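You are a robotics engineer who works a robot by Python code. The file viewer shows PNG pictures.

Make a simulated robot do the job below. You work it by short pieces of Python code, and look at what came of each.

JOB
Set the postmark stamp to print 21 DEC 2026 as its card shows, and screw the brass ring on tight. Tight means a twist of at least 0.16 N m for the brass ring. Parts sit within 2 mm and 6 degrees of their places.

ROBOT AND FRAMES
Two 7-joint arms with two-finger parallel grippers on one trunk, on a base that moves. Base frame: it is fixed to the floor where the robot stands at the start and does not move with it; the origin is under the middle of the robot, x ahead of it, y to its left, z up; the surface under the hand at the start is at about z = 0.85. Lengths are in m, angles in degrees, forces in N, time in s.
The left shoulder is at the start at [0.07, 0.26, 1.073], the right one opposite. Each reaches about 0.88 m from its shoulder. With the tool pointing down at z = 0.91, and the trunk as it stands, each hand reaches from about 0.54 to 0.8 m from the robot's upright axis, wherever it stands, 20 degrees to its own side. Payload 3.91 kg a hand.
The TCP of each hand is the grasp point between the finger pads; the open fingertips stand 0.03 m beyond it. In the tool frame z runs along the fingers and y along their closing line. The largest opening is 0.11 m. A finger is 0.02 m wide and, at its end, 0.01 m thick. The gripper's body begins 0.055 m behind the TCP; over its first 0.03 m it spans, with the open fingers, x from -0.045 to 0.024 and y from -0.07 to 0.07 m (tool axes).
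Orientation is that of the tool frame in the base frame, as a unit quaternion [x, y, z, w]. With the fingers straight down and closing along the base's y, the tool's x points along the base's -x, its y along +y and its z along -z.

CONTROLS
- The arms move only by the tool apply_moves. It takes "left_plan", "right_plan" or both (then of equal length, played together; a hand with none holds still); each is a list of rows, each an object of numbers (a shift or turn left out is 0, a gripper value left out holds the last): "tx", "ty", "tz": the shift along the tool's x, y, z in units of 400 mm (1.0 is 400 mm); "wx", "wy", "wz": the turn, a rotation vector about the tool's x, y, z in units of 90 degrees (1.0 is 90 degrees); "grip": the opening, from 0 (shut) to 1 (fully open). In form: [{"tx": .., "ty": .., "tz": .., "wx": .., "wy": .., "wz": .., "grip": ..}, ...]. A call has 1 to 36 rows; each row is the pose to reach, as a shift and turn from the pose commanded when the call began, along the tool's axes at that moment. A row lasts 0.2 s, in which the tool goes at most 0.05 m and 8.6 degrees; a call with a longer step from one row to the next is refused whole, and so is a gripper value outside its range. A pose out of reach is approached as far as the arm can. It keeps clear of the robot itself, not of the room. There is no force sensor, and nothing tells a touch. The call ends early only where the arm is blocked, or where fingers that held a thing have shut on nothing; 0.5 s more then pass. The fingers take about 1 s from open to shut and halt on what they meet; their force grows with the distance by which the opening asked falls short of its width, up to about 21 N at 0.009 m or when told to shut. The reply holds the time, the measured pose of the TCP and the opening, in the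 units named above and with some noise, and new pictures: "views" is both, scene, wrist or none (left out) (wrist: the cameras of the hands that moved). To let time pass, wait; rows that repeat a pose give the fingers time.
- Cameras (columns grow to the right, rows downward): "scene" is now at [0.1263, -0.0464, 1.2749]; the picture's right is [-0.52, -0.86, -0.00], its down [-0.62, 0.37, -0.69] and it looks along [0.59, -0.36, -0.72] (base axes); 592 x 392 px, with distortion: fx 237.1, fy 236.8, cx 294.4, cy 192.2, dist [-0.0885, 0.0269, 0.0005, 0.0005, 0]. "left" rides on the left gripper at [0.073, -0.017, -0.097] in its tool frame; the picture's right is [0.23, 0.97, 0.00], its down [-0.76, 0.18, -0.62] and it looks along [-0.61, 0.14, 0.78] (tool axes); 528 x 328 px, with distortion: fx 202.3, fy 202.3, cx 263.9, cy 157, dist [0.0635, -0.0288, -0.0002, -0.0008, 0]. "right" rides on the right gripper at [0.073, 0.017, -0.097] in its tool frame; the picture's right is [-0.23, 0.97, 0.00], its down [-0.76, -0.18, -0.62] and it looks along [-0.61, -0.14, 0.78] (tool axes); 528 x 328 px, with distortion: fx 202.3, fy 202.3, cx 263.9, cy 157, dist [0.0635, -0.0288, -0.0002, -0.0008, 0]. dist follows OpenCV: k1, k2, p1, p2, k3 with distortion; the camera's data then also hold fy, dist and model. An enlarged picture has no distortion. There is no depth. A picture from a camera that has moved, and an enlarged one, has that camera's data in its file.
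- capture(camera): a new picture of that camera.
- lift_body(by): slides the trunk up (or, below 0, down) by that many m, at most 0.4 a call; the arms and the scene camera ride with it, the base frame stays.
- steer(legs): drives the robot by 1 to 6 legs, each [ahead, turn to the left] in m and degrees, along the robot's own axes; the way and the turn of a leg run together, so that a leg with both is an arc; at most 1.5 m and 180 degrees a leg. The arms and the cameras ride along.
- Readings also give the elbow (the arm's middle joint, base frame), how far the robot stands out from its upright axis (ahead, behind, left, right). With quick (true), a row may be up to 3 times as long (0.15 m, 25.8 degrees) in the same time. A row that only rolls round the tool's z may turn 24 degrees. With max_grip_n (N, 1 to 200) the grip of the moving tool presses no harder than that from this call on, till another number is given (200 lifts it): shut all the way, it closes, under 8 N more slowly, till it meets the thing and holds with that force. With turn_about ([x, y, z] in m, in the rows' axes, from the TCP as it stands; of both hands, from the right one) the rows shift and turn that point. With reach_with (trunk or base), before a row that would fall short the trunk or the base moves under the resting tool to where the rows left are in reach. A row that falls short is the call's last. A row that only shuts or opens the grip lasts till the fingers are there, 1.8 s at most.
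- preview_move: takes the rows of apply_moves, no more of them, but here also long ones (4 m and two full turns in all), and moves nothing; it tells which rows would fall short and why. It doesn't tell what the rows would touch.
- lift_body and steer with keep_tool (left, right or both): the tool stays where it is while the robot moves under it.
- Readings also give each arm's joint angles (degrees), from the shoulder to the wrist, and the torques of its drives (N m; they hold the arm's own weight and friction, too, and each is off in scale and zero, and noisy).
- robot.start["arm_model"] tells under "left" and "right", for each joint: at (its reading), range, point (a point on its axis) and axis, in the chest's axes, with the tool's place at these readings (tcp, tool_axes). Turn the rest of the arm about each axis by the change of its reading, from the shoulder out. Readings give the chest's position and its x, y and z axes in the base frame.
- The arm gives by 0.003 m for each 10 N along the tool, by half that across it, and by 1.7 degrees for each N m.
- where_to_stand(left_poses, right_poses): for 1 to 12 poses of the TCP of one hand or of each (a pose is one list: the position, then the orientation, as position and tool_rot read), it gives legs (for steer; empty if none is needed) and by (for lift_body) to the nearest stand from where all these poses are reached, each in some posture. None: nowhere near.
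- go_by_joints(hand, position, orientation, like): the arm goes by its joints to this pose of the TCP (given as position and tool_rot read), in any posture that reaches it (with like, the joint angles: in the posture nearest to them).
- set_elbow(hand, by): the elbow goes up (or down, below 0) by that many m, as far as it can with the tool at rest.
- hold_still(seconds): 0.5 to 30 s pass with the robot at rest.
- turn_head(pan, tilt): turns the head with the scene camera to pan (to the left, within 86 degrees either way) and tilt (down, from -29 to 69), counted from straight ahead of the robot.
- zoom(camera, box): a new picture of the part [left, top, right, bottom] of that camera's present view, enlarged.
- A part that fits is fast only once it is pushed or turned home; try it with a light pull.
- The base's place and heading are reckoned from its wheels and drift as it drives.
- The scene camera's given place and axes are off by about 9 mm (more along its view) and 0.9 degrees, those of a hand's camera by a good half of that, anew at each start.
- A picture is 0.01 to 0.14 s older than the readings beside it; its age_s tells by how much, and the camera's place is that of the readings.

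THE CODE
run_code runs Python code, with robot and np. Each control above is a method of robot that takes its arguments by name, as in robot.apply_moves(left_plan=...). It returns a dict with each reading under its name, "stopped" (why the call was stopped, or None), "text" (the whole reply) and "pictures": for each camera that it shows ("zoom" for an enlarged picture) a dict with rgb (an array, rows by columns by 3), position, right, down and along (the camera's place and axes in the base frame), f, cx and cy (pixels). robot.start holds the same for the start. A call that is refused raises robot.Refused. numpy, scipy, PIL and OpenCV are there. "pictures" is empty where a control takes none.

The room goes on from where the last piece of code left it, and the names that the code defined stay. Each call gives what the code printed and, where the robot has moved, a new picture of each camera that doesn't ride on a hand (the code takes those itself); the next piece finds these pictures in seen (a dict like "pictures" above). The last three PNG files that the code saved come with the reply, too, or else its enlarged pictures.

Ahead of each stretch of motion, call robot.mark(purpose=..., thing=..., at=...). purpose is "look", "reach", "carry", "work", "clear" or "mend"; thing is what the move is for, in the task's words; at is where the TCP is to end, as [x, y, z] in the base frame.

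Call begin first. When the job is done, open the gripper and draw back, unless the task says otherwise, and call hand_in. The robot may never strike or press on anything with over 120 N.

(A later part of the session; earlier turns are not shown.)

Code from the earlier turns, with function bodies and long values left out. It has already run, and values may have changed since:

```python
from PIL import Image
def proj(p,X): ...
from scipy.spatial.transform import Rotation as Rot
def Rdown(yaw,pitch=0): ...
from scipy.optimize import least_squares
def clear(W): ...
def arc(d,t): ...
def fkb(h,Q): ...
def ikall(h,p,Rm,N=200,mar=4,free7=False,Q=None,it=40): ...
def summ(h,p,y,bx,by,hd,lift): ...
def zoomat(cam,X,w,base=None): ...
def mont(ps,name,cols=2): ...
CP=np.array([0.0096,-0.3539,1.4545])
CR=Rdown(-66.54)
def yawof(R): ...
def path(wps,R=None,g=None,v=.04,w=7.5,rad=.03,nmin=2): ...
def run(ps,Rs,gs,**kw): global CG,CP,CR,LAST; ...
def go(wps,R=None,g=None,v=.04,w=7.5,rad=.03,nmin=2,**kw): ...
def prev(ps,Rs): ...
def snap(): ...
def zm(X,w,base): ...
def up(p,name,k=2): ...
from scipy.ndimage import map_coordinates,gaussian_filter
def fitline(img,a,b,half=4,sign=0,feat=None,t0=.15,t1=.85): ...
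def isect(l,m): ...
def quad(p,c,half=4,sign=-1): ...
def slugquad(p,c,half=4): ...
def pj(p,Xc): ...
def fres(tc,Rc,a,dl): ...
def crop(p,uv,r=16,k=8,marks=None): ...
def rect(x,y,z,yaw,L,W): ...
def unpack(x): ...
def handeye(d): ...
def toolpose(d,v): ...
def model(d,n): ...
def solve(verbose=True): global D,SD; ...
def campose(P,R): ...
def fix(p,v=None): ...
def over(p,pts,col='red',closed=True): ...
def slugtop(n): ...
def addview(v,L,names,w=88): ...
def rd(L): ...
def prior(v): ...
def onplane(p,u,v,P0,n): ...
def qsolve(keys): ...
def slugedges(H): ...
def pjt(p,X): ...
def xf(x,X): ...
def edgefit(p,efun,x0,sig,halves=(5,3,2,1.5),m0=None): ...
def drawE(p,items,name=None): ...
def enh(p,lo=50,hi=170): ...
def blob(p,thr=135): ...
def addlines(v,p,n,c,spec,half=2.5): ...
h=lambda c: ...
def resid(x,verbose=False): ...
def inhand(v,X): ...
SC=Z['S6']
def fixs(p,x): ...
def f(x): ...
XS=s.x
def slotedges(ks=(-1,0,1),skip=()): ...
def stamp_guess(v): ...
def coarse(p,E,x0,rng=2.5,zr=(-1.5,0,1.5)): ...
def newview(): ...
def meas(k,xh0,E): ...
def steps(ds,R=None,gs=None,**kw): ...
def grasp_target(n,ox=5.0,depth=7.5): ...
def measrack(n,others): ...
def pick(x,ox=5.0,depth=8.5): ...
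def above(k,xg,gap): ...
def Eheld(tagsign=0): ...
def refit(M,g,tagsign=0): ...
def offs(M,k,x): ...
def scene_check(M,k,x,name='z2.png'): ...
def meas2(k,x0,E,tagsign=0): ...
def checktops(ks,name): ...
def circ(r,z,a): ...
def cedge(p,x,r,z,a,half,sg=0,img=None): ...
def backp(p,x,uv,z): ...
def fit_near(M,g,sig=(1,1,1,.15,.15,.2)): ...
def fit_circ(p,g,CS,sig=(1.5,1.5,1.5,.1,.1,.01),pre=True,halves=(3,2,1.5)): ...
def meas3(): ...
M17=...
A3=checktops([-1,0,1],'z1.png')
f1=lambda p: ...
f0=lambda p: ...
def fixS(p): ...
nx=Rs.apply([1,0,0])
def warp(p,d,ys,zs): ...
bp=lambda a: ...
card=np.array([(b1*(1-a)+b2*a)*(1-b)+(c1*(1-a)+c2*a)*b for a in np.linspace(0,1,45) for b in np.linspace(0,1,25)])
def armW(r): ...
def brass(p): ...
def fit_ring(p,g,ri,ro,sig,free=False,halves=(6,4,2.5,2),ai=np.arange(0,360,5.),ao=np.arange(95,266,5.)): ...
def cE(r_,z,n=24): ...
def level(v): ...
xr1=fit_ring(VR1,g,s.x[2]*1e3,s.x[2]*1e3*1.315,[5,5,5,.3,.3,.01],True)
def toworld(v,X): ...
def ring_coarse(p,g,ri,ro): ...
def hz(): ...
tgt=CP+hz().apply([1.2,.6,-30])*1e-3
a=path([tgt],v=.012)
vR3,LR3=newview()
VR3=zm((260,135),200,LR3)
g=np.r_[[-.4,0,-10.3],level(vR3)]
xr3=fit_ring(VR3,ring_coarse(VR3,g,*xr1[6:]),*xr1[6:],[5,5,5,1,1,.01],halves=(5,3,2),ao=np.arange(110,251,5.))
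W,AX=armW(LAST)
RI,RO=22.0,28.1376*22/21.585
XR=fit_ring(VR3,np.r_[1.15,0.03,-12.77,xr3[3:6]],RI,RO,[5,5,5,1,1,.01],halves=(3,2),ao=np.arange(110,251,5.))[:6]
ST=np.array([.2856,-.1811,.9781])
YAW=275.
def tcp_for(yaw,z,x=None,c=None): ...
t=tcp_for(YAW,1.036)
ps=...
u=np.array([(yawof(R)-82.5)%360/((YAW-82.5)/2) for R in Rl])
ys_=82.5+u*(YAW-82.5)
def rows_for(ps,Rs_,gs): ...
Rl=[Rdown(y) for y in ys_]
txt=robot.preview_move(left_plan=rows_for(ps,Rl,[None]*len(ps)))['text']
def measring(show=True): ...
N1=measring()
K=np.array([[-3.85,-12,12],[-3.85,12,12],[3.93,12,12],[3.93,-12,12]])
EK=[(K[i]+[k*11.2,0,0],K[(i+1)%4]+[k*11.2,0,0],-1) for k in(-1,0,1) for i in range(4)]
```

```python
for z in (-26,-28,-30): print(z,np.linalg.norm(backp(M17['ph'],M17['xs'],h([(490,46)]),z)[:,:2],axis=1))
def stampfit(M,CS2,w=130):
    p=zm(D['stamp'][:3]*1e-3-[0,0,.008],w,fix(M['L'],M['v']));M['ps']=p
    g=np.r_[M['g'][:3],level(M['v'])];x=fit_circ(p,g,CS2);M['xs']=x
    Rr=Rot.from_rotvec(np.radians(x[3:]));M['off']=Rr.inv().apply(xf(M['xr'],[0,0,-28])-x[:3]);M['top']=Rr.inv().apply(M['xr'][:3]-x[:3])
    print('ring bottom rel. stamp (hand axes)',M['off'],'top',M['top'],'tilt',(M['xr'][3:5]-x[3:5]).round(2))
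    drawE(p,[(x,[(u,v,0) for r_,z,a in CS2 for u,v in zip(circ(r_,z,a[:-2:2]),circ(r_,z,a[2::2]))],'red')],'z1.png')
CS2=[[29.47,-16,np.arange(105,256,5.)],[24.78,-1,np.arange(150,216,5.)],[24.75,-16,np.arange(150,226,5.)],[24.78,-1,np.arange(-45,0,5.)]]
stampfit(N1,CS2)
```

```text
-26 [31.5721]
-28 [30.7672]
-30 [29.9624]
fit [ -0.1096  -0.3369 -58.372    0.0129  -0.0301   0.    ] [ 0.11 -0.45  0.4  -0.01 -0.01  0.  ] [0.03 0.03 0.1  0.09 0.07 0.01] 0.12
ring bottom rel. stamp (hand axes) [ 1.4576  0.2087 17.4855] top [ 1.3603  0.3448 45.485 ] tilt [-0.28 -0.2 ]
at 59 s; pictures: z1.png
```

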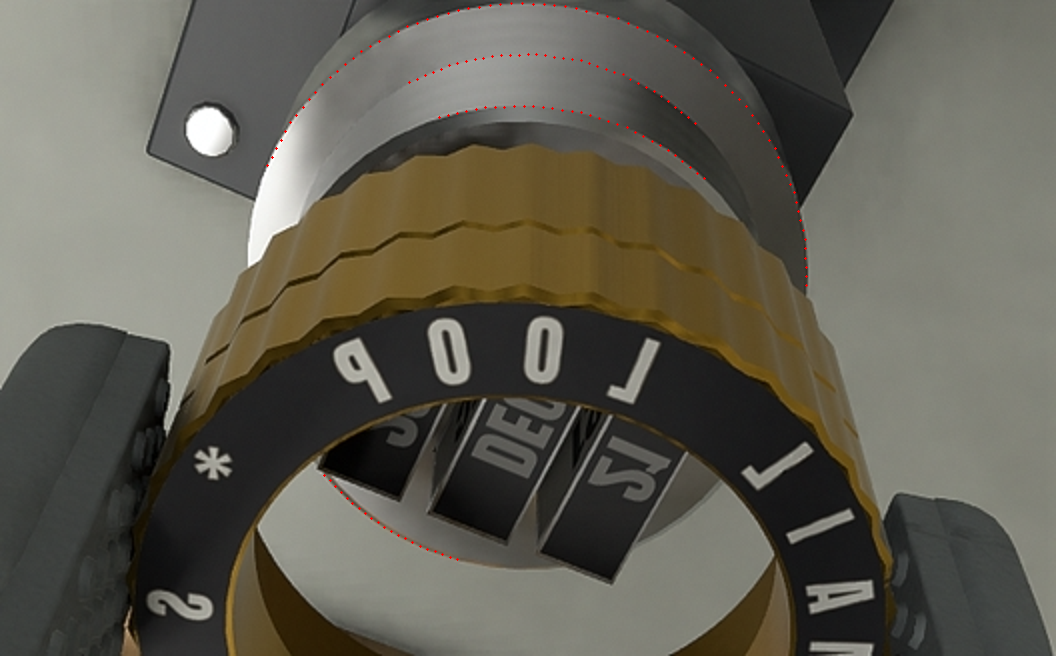

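```python
def hsteps(ds,gs=None,**kw):
    ps=[CP+hz().apply(d)*1e-3 for d in ds];return run(ps,[CR]*len(ps),gs or [None]*len(ps),**kw)
r=hsteps([[-.7,-.1,-3],[-1.15,-.2,-8],[-1.15,-.2,-12.5],[-1.15,-.2,-15.5]])
N2=measring();CS3=[[29.47,-16,np.arange(120,246,5.)],[29.47,-31.2,np.arange(150,216,5.)],[24.78,-1,np.arange(-50,0,5.)]]
stampfit(N2,CS3,150)
def scene_ring(M):
    sc=M['sc'];p=dict(sc);p.update({kk:SC[kk] for kk in('position','right','down','along')});p=fixs(p,XS)
    def fitc(img,c0,cs,sg):
        c=np.zeros(3);ey=np.cross([0,0,1],c0-p['position']);ey/=np.linalg.norm(ey);B=np.array([ey,[0,0,1]]);y=np.zeros(2)
        for hh in (6,4,2):
            pts=[];N=[];X=[]
            for (r_,z,a),s_ in zip(cs,sg):
                W=lambda r2,a2:c0+(y@B+circ(r2,z,a2))*1e-3
                uv=proj(p,W(r_,a));t=proj(p,W(r_,a+.5))-uv;t/=np.linalg.norm(t,axis=1)[:,None];n=np.c_[t[:,1],-t[:,0]];n*=np.sign(((proj(p,W(r_+.5,a))-uv)*n).sum(1))[:,None]
                o=np.arange(-hh,hh+.01,.125);P=uv[:,None]+o[None,:,None]*n[:,None];G=np.gradient(map_coordinates(img,[P[...,1],P[...,0]],order=3),axis=1);G=np.abs(G) if s_==0 else G*s_
                pts.append(uv+o[G.argmax(1)][:,None]*n);N.append(n);X.append(circ(r_,z,a))
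            pts,N,X=map(np.vstack,(pts,N,X));s=least_squares(lambda y:((proj(p,c0+(y@B+X)*1e-3)-pts)*N).sum(1),y,loss='cauchy',f_scale=.7);y=s.x
        return y,np.median(np.abs(s.fun)),proj(p,c0+(y@B+X)*1e-3),ey
    c0=D['stamp'][:3]*1e-3;g=gaussian_filter(sc['rgb'].astype(float).mean(2),.7)
    y1,e1,u1,ey=fitc(g,c0,[(29.47,-31.2,np.arange(85,220,5.)),(29.47,-16,np.arange(70,235,5.))],[0,0])
    top=hz().apply(M['top']);y2,e2,u2,_=fitc(brass(sc),c0+top*1e-3+(y1[0]*ey+[0,0,y1[1]])*1e-3,[(RI,0,np.arange(0,150,5.)),(RO,0,np.arange(60,150,5.))],[-1,1])
    print('scene: extra offset (left, up)',y2.round(2),'res',round(e1,2),round(e2,2),'left axis in hand',hz().inv().apply(ey).round(2))
    Image.fromarray(over(sc,np.vstack([u1,u2]))).resize((1184,786),Image.BICUBIC).save('z2.png')
scene_ring(N1);scene_ring(N2)
```

```text
t 60.1 stop None cmd [ 0.2852 -0.1788  1.0205] -85.0 d(mm) [-0.6 -1.   0.7] dR [0.16 0.01 0.19] gap 0.0589
   q [115.3, 41.0, -118.6, 133.2, -69.0, 6.3, 160.4] tau [18.87, -3.34, 5.54, -0.86, 0.02, -0.13, -0.17] el [0.4617, -0.043, 1.3693] chest [-0.1257, 0.0819, 1.2519]
ring [  1.1888   0.0032 -12.7967  -0.1649  -0.2077   0.      22.0001  28.6785] [0.05 0.02 0.08 0.12 0.11 0.01 0.   0.  ] [0.12 0.23]
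fit [  1.1963   0.2887 -43.965    0.009   -0.1478  -0.    ] [-0.1  -0.06 -1.2   0.03 -0.08  0.  ] [0.05 0.05 0.13 0.11 0.12 0.01] 0.27
ring bottom rel. stamp (hand axes) [ 0.1021 -0.3655  3.1684] top [ 0.0729 -0.2806 31.1683] tilt [-0.17 -0.06]
scene: extra offset (left, up) [0.1  0.45] res 0.25 0.25 left axis in hand [-0.85  0.52  0.  ]
scene: extra offset (left, up) [ 0.02 -0.13] res 0.13 0.24 left axis in hand [-0.85  0.52  0.  ]
at 60 s; pictures: scene, z1.png, z2.png
```

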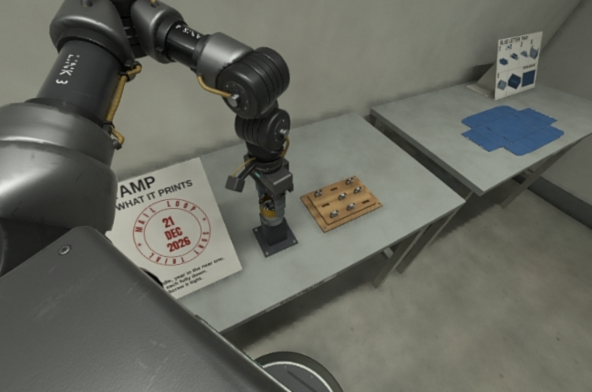

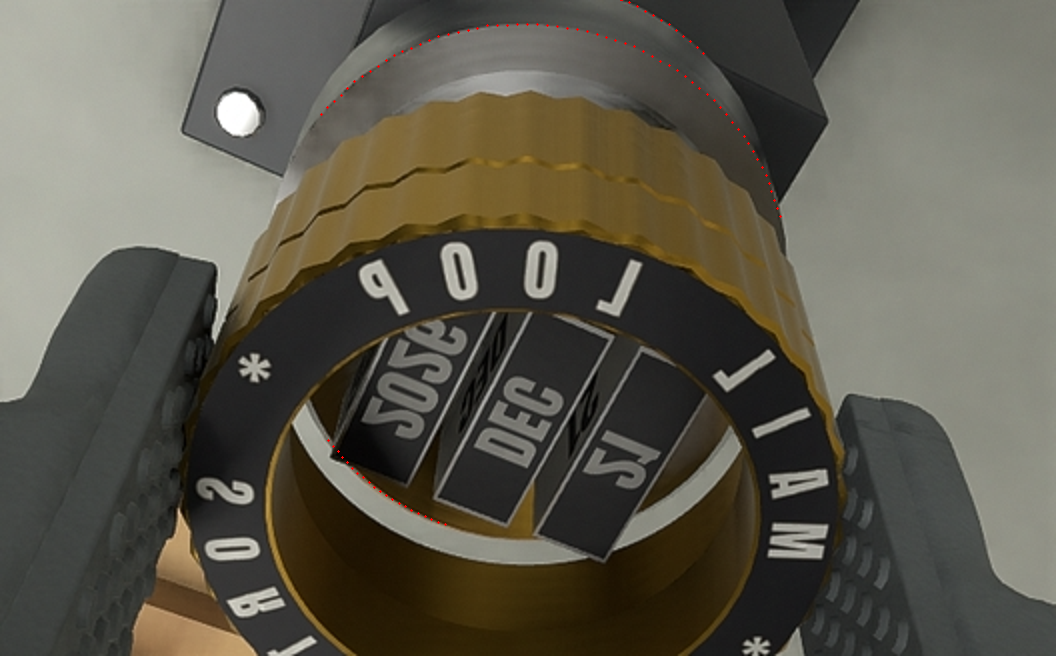

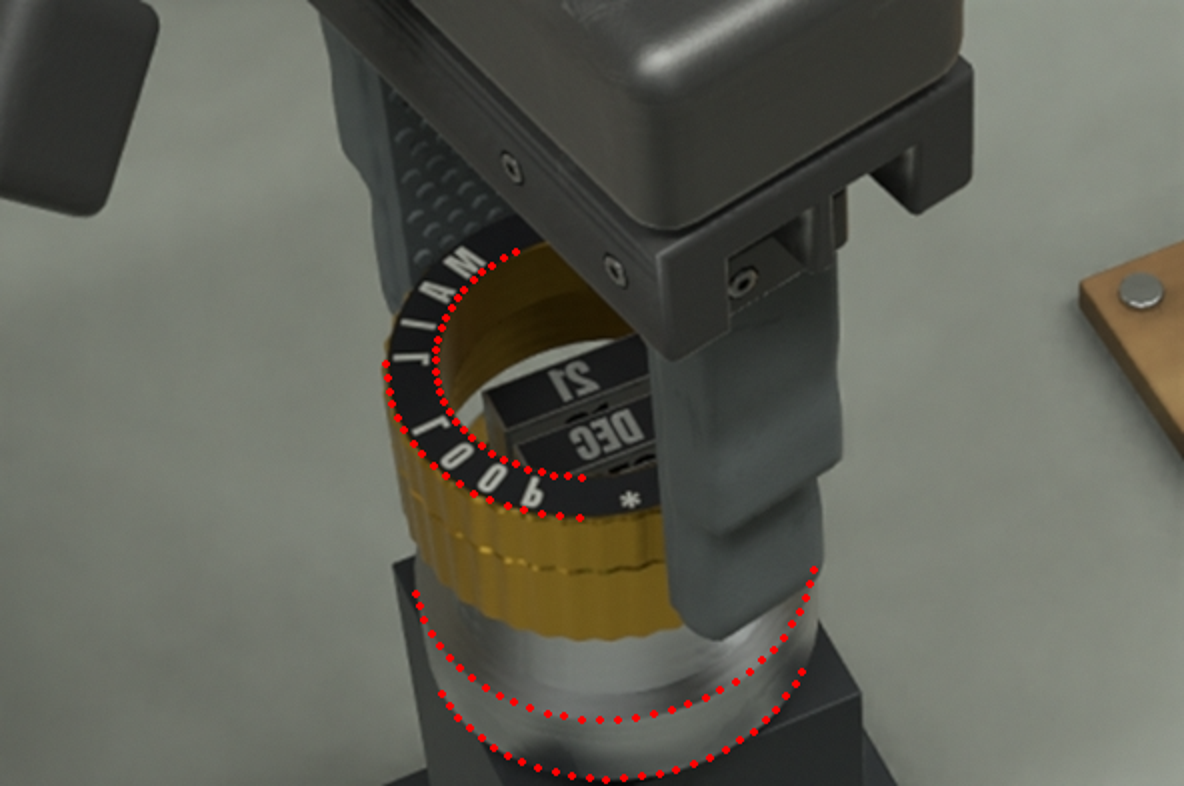

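```python
r=hsteps([[0,.25,-1.5],[0,.25,-3.5],[0,.25,-6],[0,.25,-8]])
def slugfit(M):
    p=zm(D['stamp'][:3]*1e-3+[0,0,.008],150,fix(M['L'],M['v']));M['ps']=p;g=M['g']
    def vis(a,b):
        uv=pjt(p,xf(g,np.array([a*.92+b*.08,a*.08+b*.92])));return np.linalg.norm(backp(p,M['xr'],uv,0)[:,:2],axis=1).max()<20.8
    E=[e for e in EK2 if vis(e[0],e[1])];x=coarse(p,E,g,2)
    x,sd,e=edgefit(p,lambda x:E,x,np.array([2,2,2,.15,.15,.5]),(2,1.5,1.2),m0=g);M['xs']=x
    Rr=Rot.from_rotvec(np.radians(x[3:]));M['topS']=Rr.inv().apply(M['xr'][:3]-x[:3]);M['top']=M['xr'][:3]-x[:3]
    print('slugs',len(E),x,(x-g).round(2),np.abs(e).max().round(1),'\nring top rel. stamp (hand axes)',M['top'].round(2))
    drawE(p,[(x,E,'red')],'z1.png');Image.fromarray(M['sc']['rgb']).resize((1184,786),Image.BICUBIC).save('z2.png')
# slug faces in the stamp frame, from the check picture
gA=stamp_guess(A3[0]);xA=fit_circ(A3[1],gA,[[23.76,0,np.r_[np.arange(50,130,5.),np.arange(235,310,5.)]],[24.78,-1,np.r_[np.arange(50,130,5.),np.arange(235,310,5.)]]])
RA=Rot.from_rotvec(np.radians(xA[3:]));EK2=[]
for x,E,_ in A3[2]:
    print('slug in stamp frame',RA.inv().apply(x[:3]-xA[:3]));EK2+=[(RA.inv().apply(xf(x,a)-xA[:3]),RA.inv().apply(xf(x,b)-xA[:3]),-1) for a,b,_ in E]
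N3=measring();slugfit(N3)
```

```text
t 61.2 stop None cmd [ 0.2854 -0.1788  1.0125] -85.0 d(mm) [ 0.3 -1.9  1.4] dR [ 0.08 -0.08  0.11] gap 0.0589
   q [114.1, 41.0, -118.9, 133.0, -68.8, 4.9, 160.0] tau [18.59, -2.91, 5.97, -0.77, -0.07, -0.12, -0.11] el [0.4609, -0.044, 1.3604] chest [-0.1256, 0.0819, 1.2519]
fit [  8.0316   4.2969 -71.184   -0.0091   0.1186   0.0602] [-0.74  0.06  0.46 -0.02  0.02  0.  ] [0.04 0.01 0.07 0.08 0.1  0.01] 0.12
slug in stamp frame [-11.1581  -0.2028  11.917 ]
slug in stamp frame [ 0.1048 -0.3513 11.8696]
slug in stamp frame [11.3361 -0.1349 11.925 ]
ring [  1.1855   0.0045 -12.7781  -0.1302  -0.2227   0.      22.0001  28.6785] [0.05 0.02 0.08 0.11 0.11 0.01 0.   0.  ] [0.12 0.13]
slugs 10 [  1.2917  -0.6699 -35.1012  -0.0316  -0.032   77.3637] [ 0.61 -0.25  0.3  -0.01  0.04 -0.03] 0.2 
ring top rel. stamp (hand axes) [-0.11  0.67 22.32]
at 61 s; pictures: scene, z1.png, z2.png
```

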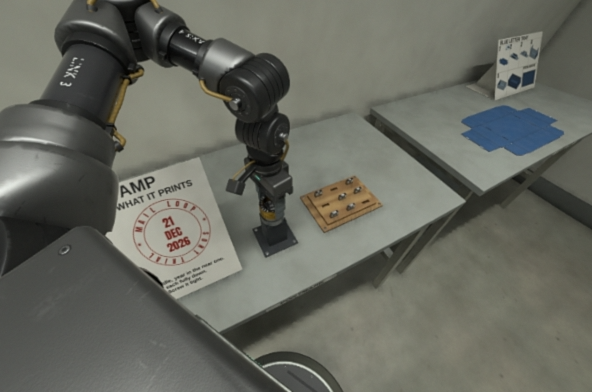

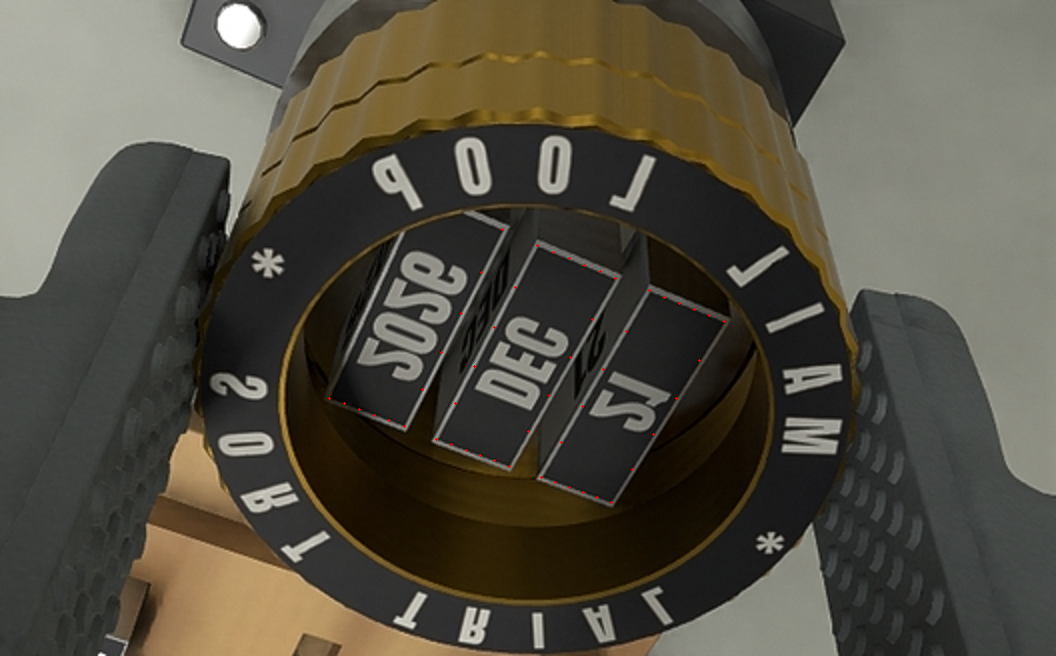

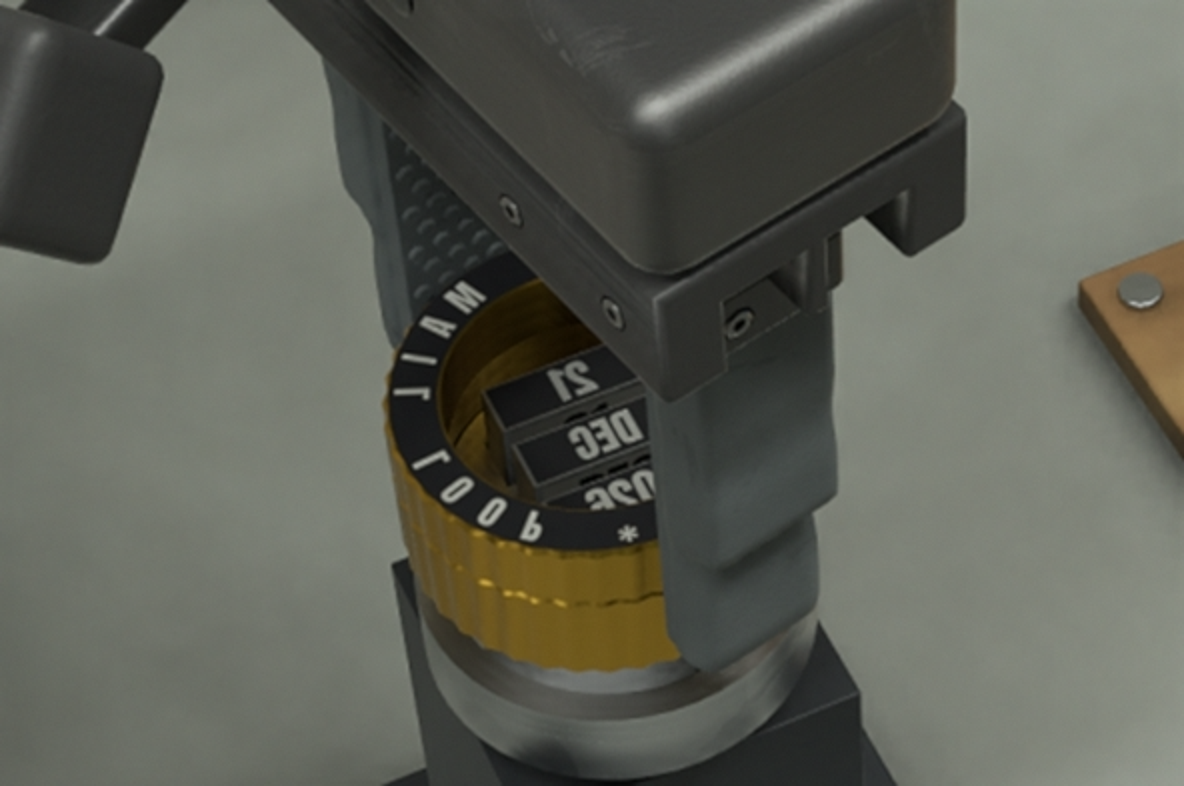

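```python
r=hsteps([[0,-.35,-2],[0,-.4,-4.2],[0,-.4,-6]])
N4=measring();slugfit(N4)
```

```text
t 62.0 stop None cmd [ 0.285  -0.1788  1.0065] -85.0 d(mm) [ 0.5 -1.1  0.7] dR [ 0.08 -0.08  0.11] gap 0.0589
   q [113.2, 40.9, -119.1, 132.8, -68.6, 4.0, 159.9] tau [18.23, -2.3, 5.37, -0.38, 0.1, -0.12, -0.22] el [0.4633, -0.0497, 1.3575] chest [-0.1258, 0.0819, 1.2519]
ring [  1.1846   0.0048 -12.7858  -0.1132  -0.2917   0.      22.0001  28.6785] [0.05 0.02 0.08 0.12 0.11 0.01 0.   0.  ] [0.12 0.13]
slugs 12 [  1.3644  -0.1825 -29.7953  -0.0643  -0.0667  77.3583] [ 0.42 -0.59 -0.79 -0.06  0.07 -0.07] 0.3 
ring top rel. stamp (hand axes) [-0.18  0.19 17.01]
at 62 s; pictures: scene, z1.png, z2.png
```

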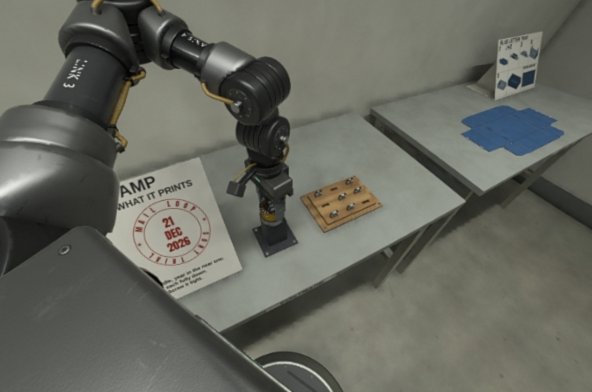

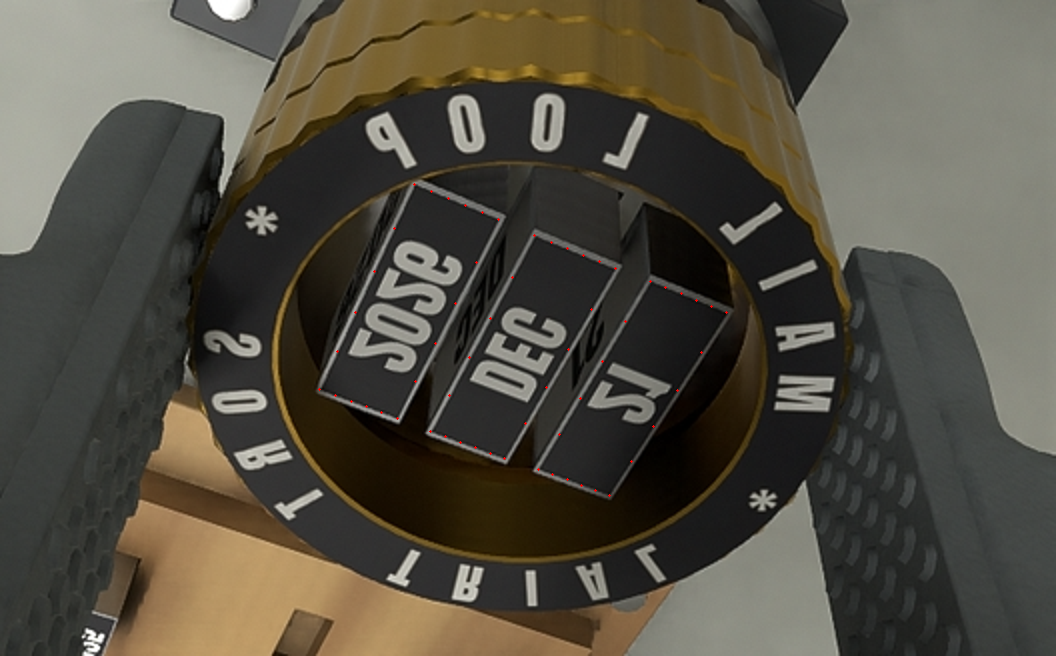

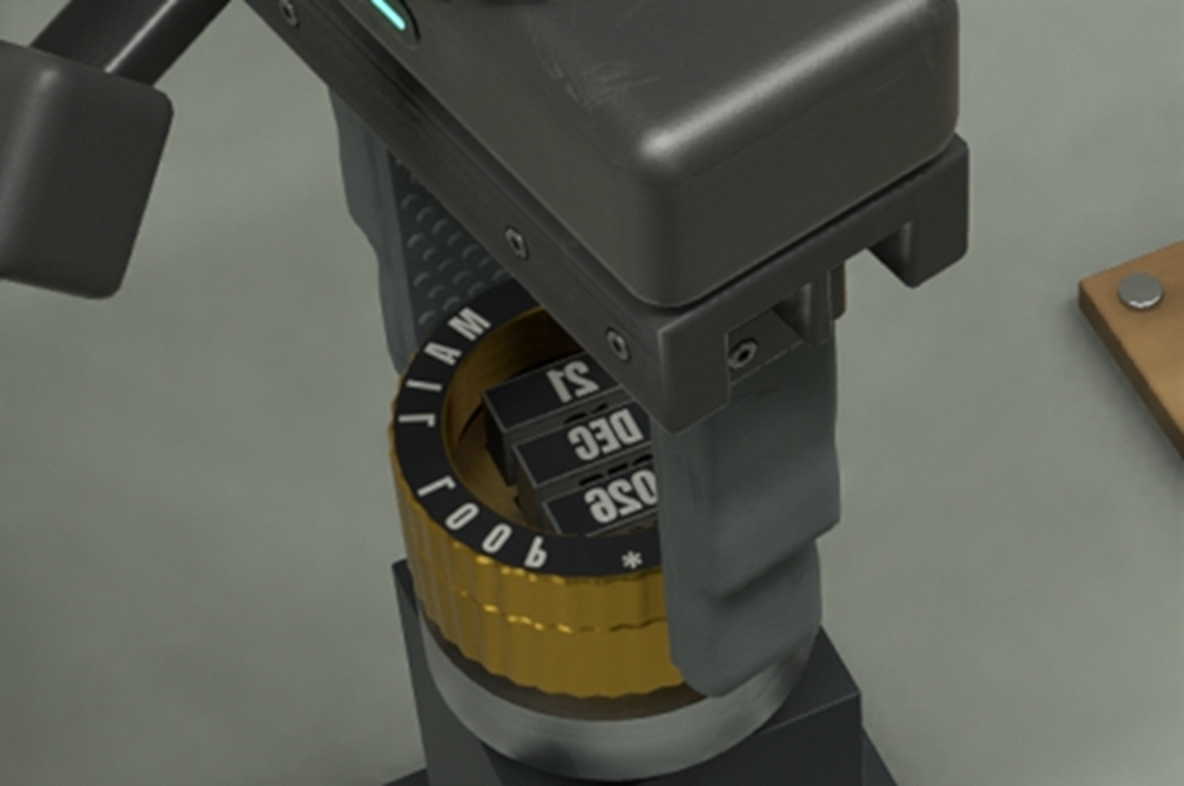

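```python
robot.mark(purpose='work',thing='brass ring',at=list(CP+[0,0,-.006]))
r=hsteps([[.05,-.05,-1.3],[.1,-.1,-2.5]])
N5=measring();slugfit(N5)
```

```text
t 62.6 stop None cmd [ 0.2849 -0.179   1.004 ] -85.0 d(mm) [ 0.6 -0.9  3.2] dR [ 0.08 -0.08  0.11] gap 0.0589
   q [113.1, 40.9, -119.0, 132.8, -68.6, 4.0, 159.9] tau [15.18, -2.74, 4.81, -0.08, 0.6, 0.19, -0.16] el [0.4633, -0.0497, 1.3575] chest [-0.1258, 0.0821, 1.252]
ring [  1.2354  -0.0003 -12.85    -0.1018  -0.2612   0.      22.      28.6786] [0.05 0.02 0.08 0.12 0.11 0.01 0.   0.  ] [0.12 0.25]
slugs 12 [  0.9725  -0.1514 -28.9333  -0.0406  -0.0533  77.346 ] [ 0.02 -0.61 -0.42 -0.04  0.07 -0.08] 0.3 
ring top rel. stamp (hand axes) [ 0.26  0.15 16.08]
at 63 s; pictures: scene, z1.png, z2.png
```

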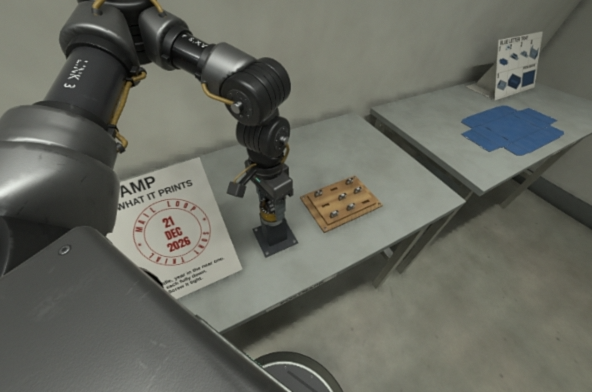

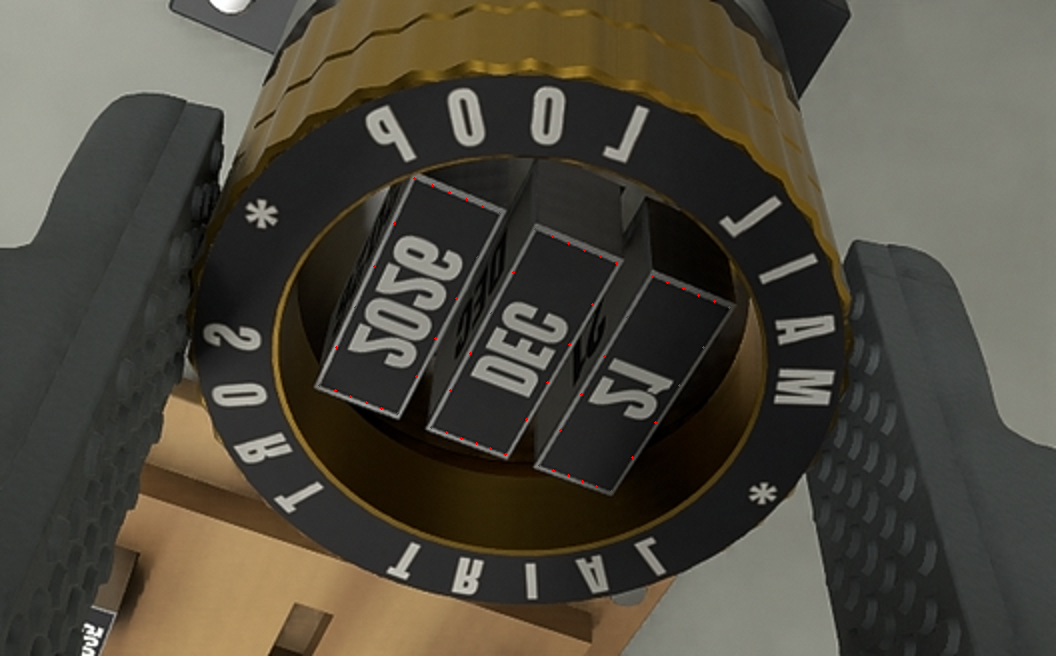

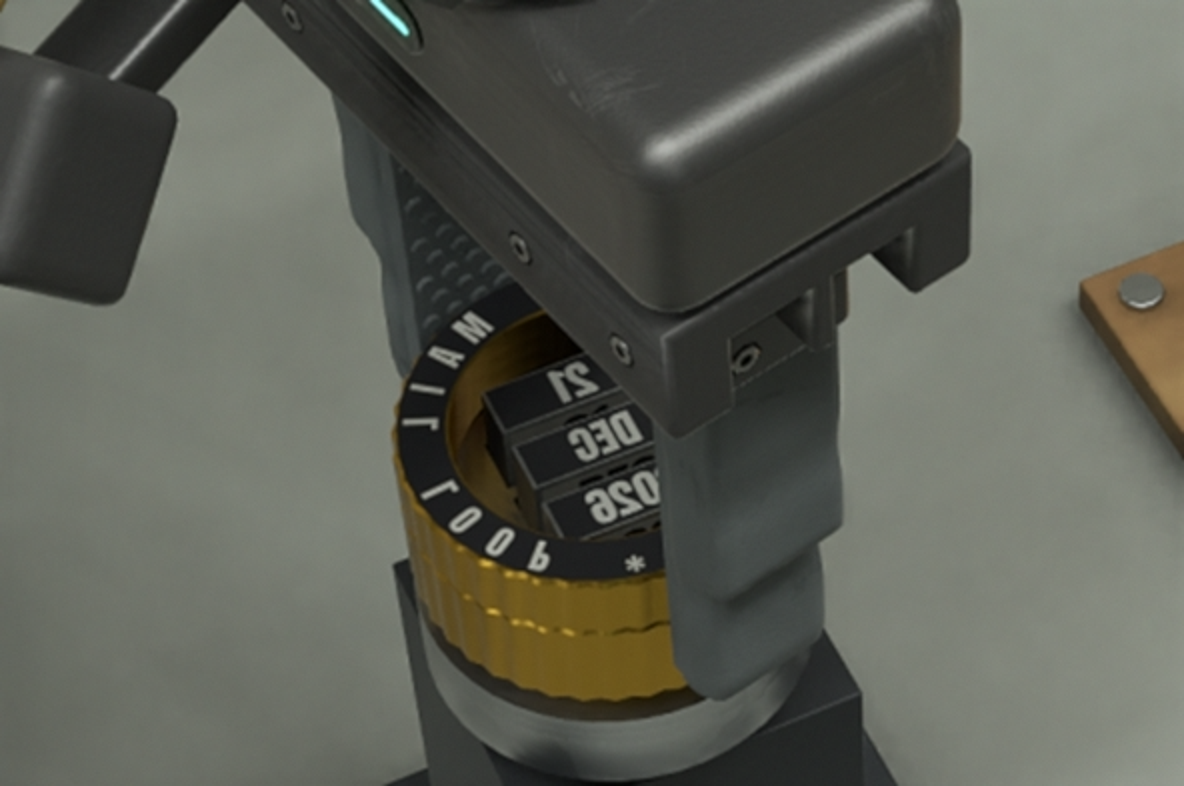

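```python
XR=np.r_[1.2,0,-12.8,-.1,-.25,0];CC=CP+hz().apply([1.1,0,0])*1e-3;CY=275.;print(CC)
def screw(da,dz,w=14,g=None,**kw):
    global CY
    n=2
    while True:
        k=np.arange(n);vel=np.minimum(1,np.minimum(k+1,n-k)/2);vel=vel/vel.sum()
        if vel.max()*abs(da)<=w: break
        n+=1
    u=np.cumsum(vel);ys_=CY+u*da
    r=run([tcp_for(y,CP[2]+t*dz*1e-3,XR,CC) for y,t in zip(ys_,u)],[Rdown(y) for y in ys_],[g]*n,**kw);CY=ys_[-1];return r
try: r=screw(-120,-.7)
except robot.Refused as e:
    print('refused',e);r=screw(-120,-.7,w=8.4)
N6=measring();slugfit(N6)
```

```text
[ 0.285 -0.18   1.004]
t 65.0 stop None cmd [ 0.2861 -0.1806  1.0033] 155.0 d(mm) [-1.9 -0.1  5. ] dR [-0.14 -0.09  0.18] gap 0.0589
   q [112.4, 41.1, -118.2, 132.4, -69.3, 3.8, 39.6] tau [15.96, -2.77, 4.88, -0.13, 0.11, -0.08, -0.14] el [0.4637, -0.0513, 1.3527] chest [-0.1263, 0.0824, 1.2525]
ring [  1.319   -0.006  -12.9954  -0.01    -0.4436   0.      21.9999  28.6787] [0.06 0.02 0.09 0.12 0.12 0.01 0.   0.  ] [0.12 0.38]
slugs 9 [   1.0471    0.0425  -28.3957   -0.0283    0.0909 -163.0259] [ 1.44 -0.18  0.22 -0.09  0.05 -0.35] 0.4 
ring top rel. stamp (hand axes) [ 0.27 -0.05 15.4 ]
at 65 s; pictures: scene, z1.png, z2.png
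```

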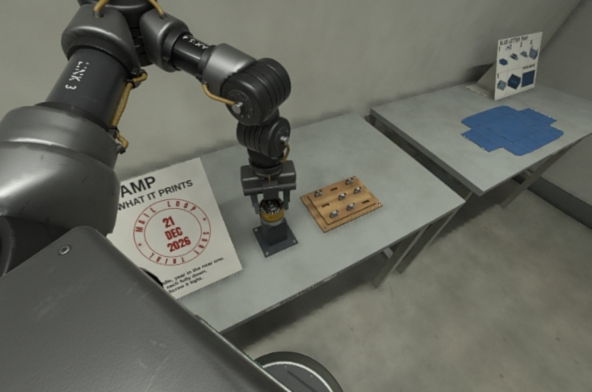

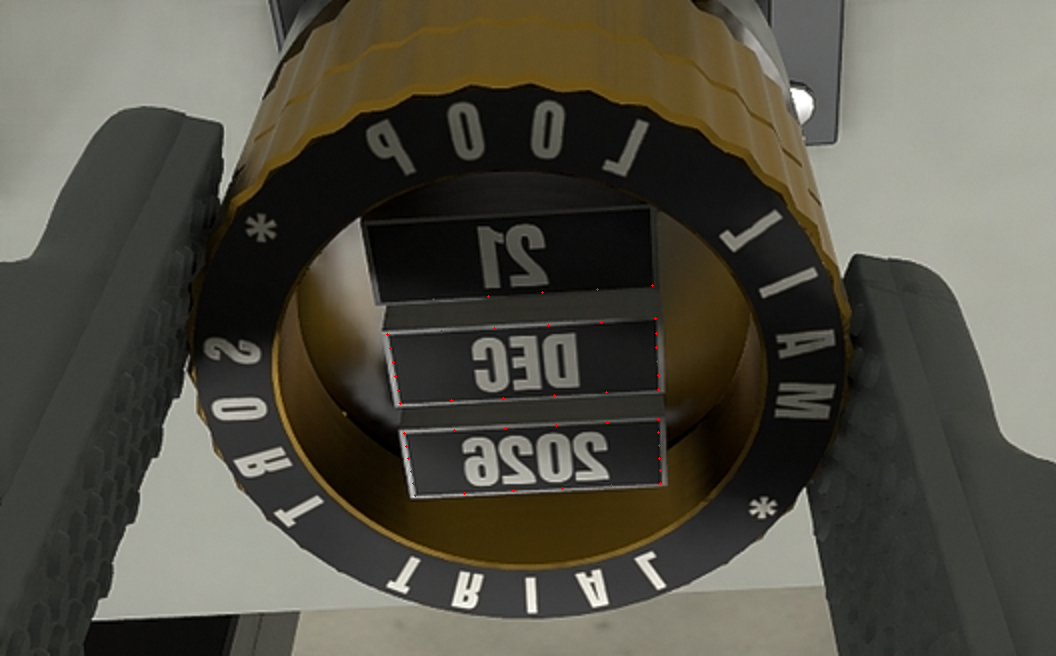

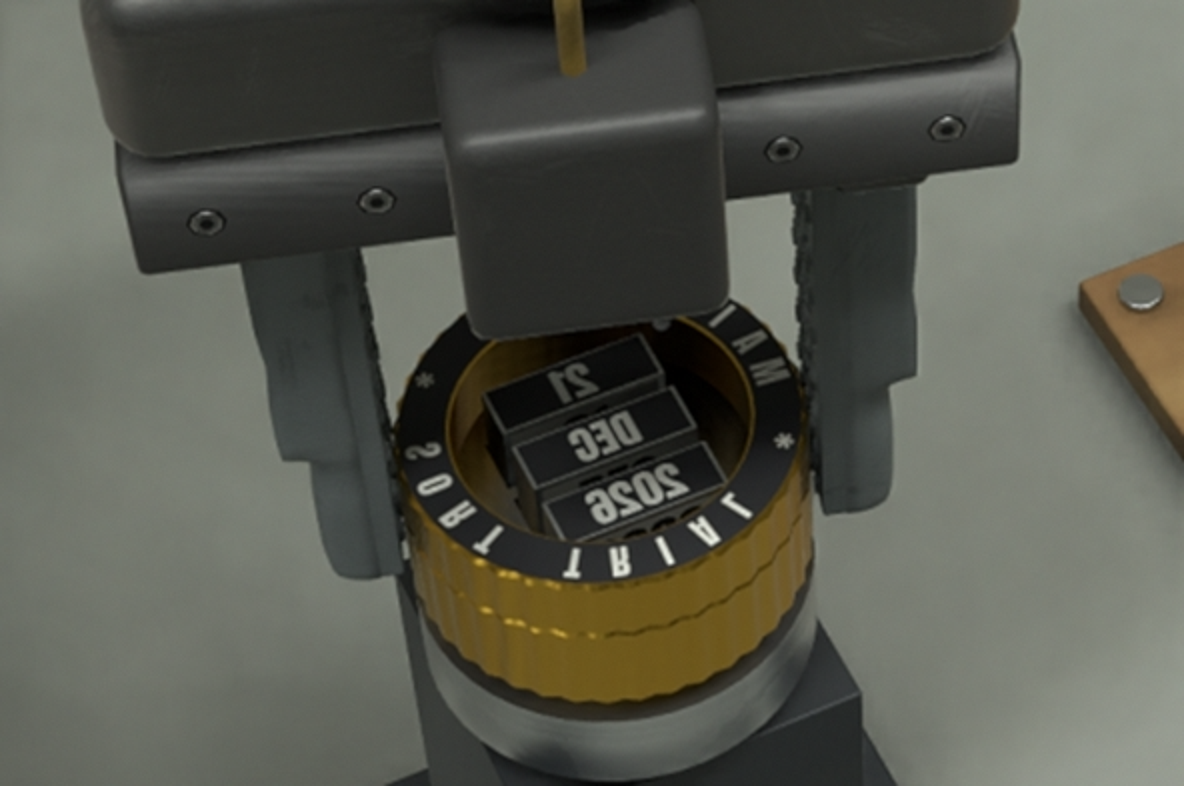

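```python
r=screw(-200,-1.0,w=18)
N7=measring();slugfit(N7)
```

```text
t 68.1 stop None cmd [ 0.2842 -0.1792  1.0023] -45.0 d(mm) [ 0.9 -0.1  4. ] dR [-0.09 -0.21 -0.03] gap 0.0589
   q [112.2, 41.0, -118.1, 132.8, -69.3, 3.4, -160.0] tau [15.11, -3.69, 4.51, -0.07, 0.46, 0.41, -0.19] el [0.4649, -0.051, 1.3522] chest [-0.1259, 0.0824, 1.2526]
ring [  1.2728   0.0003 -12.8253  -0.0858  -0.0366  -0.      22.      28.6786] [0.05 0.02 0.08 0.11 0.11 0.01 0.   0.  ] [0.12 0.13]
slugs 12 [  0.8332  -0.1485 -27.57    -0.0025   0.2024  37.2321] [-0.22  0.24 -0.07 -0.02  0.1  -0.25] 0.4 
ring top rel. stamp (hand axes) [ 0.44  0.15 14.74]
at 68 s; pictures: scene, z1.png, z2.png
```

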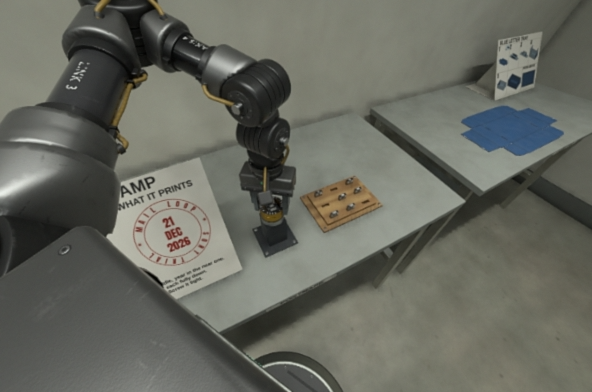

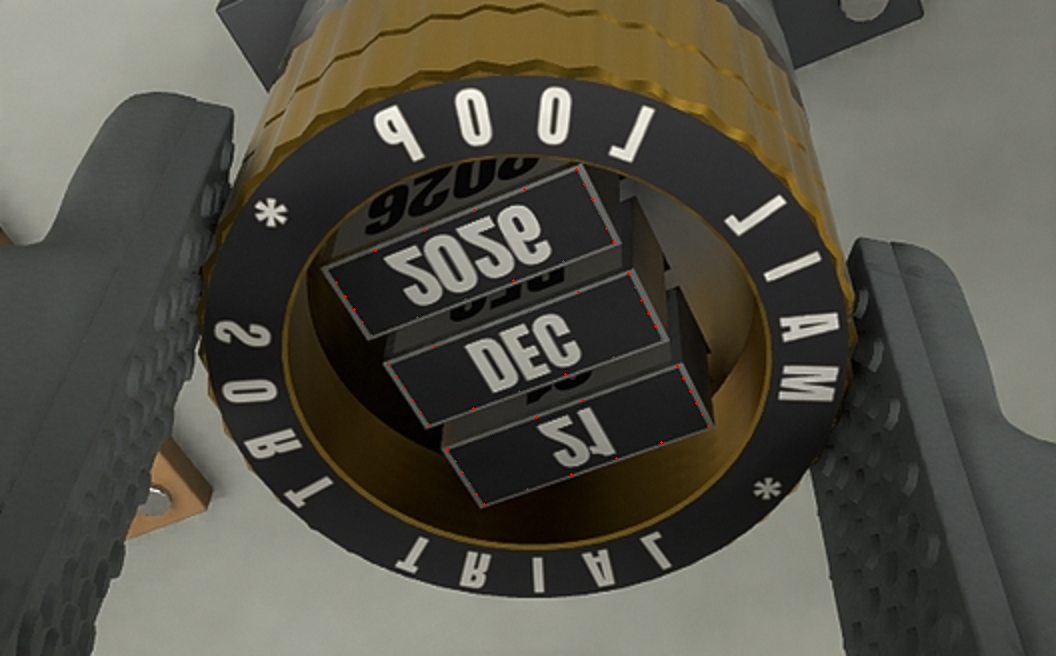

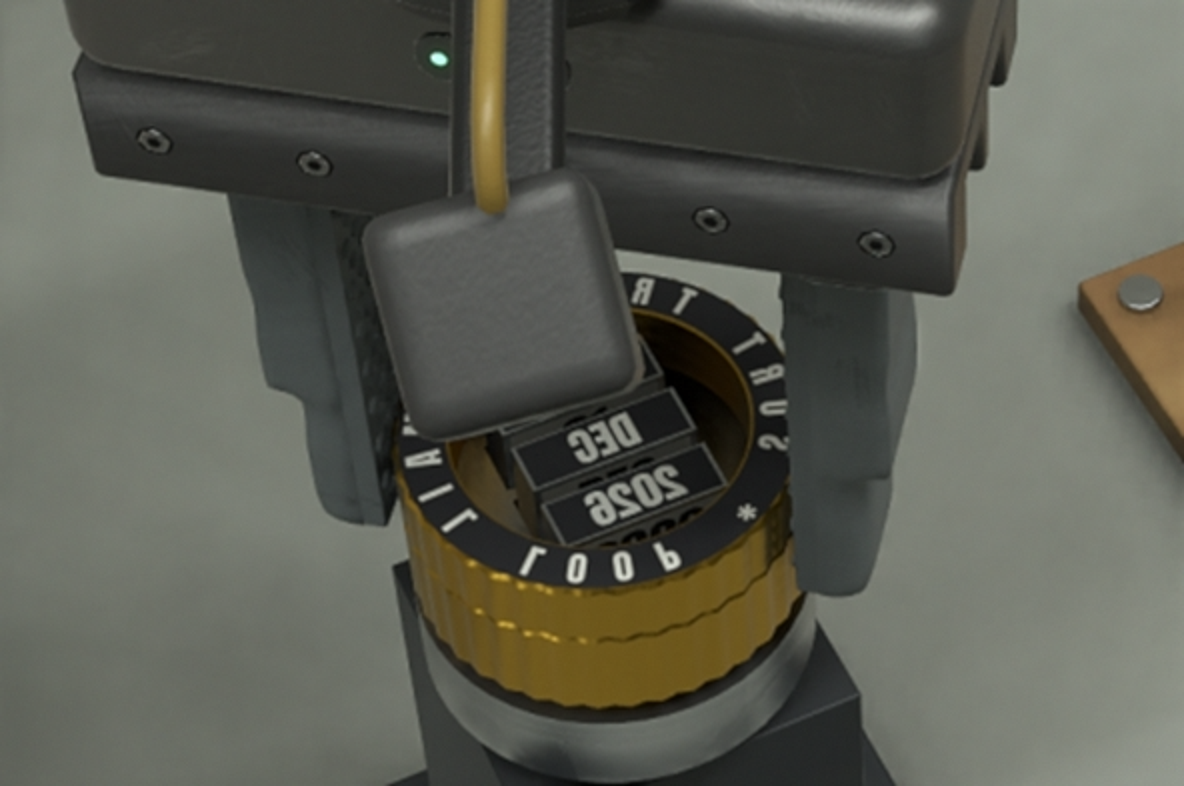

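```python
def rewind(to,dz=0):
    global CY,XR
    XR=np.r_[0,0,XR[2:]];z=CP[2]+dz*1e-3;da=to-CY;n=2
    while True:
        k=np.arange(n);vel=np.minimum(1,np.minimum(k+1,n-k)/2);vel=vel/vel.sum()
        if vel.max()*abs(da)<=23.5: break
        n+=1
    ys_=[CY]+list(CY+np.cumsum(vel)*da);p=tcp_for(0,z,XR,CC)
    r=run([CP.copy()]+[p]*n,[Rdown(y) for y in ys_],[.074]*(n+1));CY=to;return r
def measring():
    v,L=newview();M=dict(v=v,L=L,ph=zm((260,125),210,L),sc=zoomat('scene',(271,203),70))
    M['xr']=fit_ring(M['ph'],ring_coarse(M['ph'],XR,RI,RO),RI,RO,[5,5,5,1,1,.01],halves=(5,3,2),ao=np.arange(110,251,5.))[:6]
    M['g']=stamp_guess(v);M['ang']=ringangle(M);return M
def polar(M):
    a=np.arange(0,360,.25);img=M['ph']['rgb'].astype(float).mean(2)
    P=np.array([map_coordinates(img,pjt(M['ph'],xf(M['xr'],circ(r_,0,a))).T[::-1],order=1) for r_ in np.arange(23,28,.4)])
    P=P-gaussian_filter(P,(5,40),mode='wrap');return P/np.sqrt(gaussian_filter(P*P,(5,60),mode='wrap')+20)
PREF=polar(N4)
def ringangle(M):
    c=np.fft.irfft(np.fft.rfft(polar(M),axis=1)*np.conj(np.fft.rfft(PREF,axis=1)),axis=1).sum(0);i=c.argmax();y0,y1,y2=c[i-1],c[i],c[(i+1)%len(c)]
    a=(i+.5*(y0-y2)/(y0-2*y1+y2))*.25;print('ring angle in hand',round(a,2),'in world',round((a+yawof(toolpose(D,M['v'])[1]))%360,2));return a
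ringangle(N7)
def grip_screw(da,dz,w=18,F=12):
    global CY
    n=2
    while True:
        k=np.arange(n);vel=np.minimum(1,np.minimum(k+1,n-k)/2);vel=vel/vel.sum()
        if vel.max()*abs(da)<=w: break
        n+=1
    u=np.r_[0,np.cumsum(vel)];ys_=CY+u*da
    r=run([tcp_for(y,CP[2]+t*dz*1e-3,XR,CC) for y,t in zip(ys_,u)],[Rdown(y) for y in ys_],[.048]*(n+1),max_grip_n=F);CY=ys_[-1];return r
r=rewind(277,1.0)
N8=measring();slugfit(N8)
assert np.abs(N8['xr'][:2]).max()<2.5
r=grip_screw(-160,-1.2)
N9=measring();slugfit(N9)
```

```text
ring angle in hand 0.01 in world 315.0
t 72.0 stop None cmd [ 0.285  -0.18    1.0033] -83.0 d(mm) [-0.8 -1.   2. ] dR [-0.07 -0.25  0.06] gap 0.074
   q [112.5, 40.5, -118.9, 132.7, -68.7, 3.3, 162.1] tau [18.5, -2.18, 5.94, -0.09, -0.11, 0.07, -0.14] el [0.4634, -0.0538, 1.3559] chest [-0.1259, 0.082, 1.2522]
ring [  0.2204   0.6289 -10.853   -0.2993  -0.1633  -0.      22.      28.6786] [0.05 0.02 0.08 0.11 0.11 0.01 0.   0.  ] [0.12 0.13]
ring angle in hand 38.14 in world 315.26
slugs 12 [ -0.0771   0.4152 -25.6068  -0.1525   0.1406  75.4634] [-0.17 -0.96  0.94 -0.06  0.08  0.11] 0.3 
ring top rel. stamp (hand axes) [ 0.3   0.21 14.75]
t 75.7 stop None cmd [ 0.285  -0.18    1.0021] 117.0 d(mm) [ 0.4 -0.2  2. ] dR [ 0.02  0.26 -0.34] gap 0.0585
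   q [111.9, 41.1, -118.3, 132.3, -69.0, 3.3, 1.0] tau [17.06, -2.12, 5.07, -0.67, 0.13, -0.24, -0.21] el [0.4663, -0.0536, 1.3531] chest [-0.1262, 0.0824, 1.2527]
ring [  0.3646   0.007  -11.1666  -0.2722   0.0121  -0.      22.0002  28.6784] [0.05 0.02 0.08 0.11 0.12 0.01 0.   0.  ] [0.12 0.26]
ring angle in hand 37.97 in world 154.81
slugs 10 [   0.2151    0.0817  -25.4583   -0.2021   -0.1111 -125.4533] [ 0.91  0.14  0.58 -0.07 -0.01 -1.08] 0.4 
ring top rel. stamp (hand axes) [ 0.15 -0.07 14.29]
at 76 s; pictures: scene, z1.png, z2.png
```

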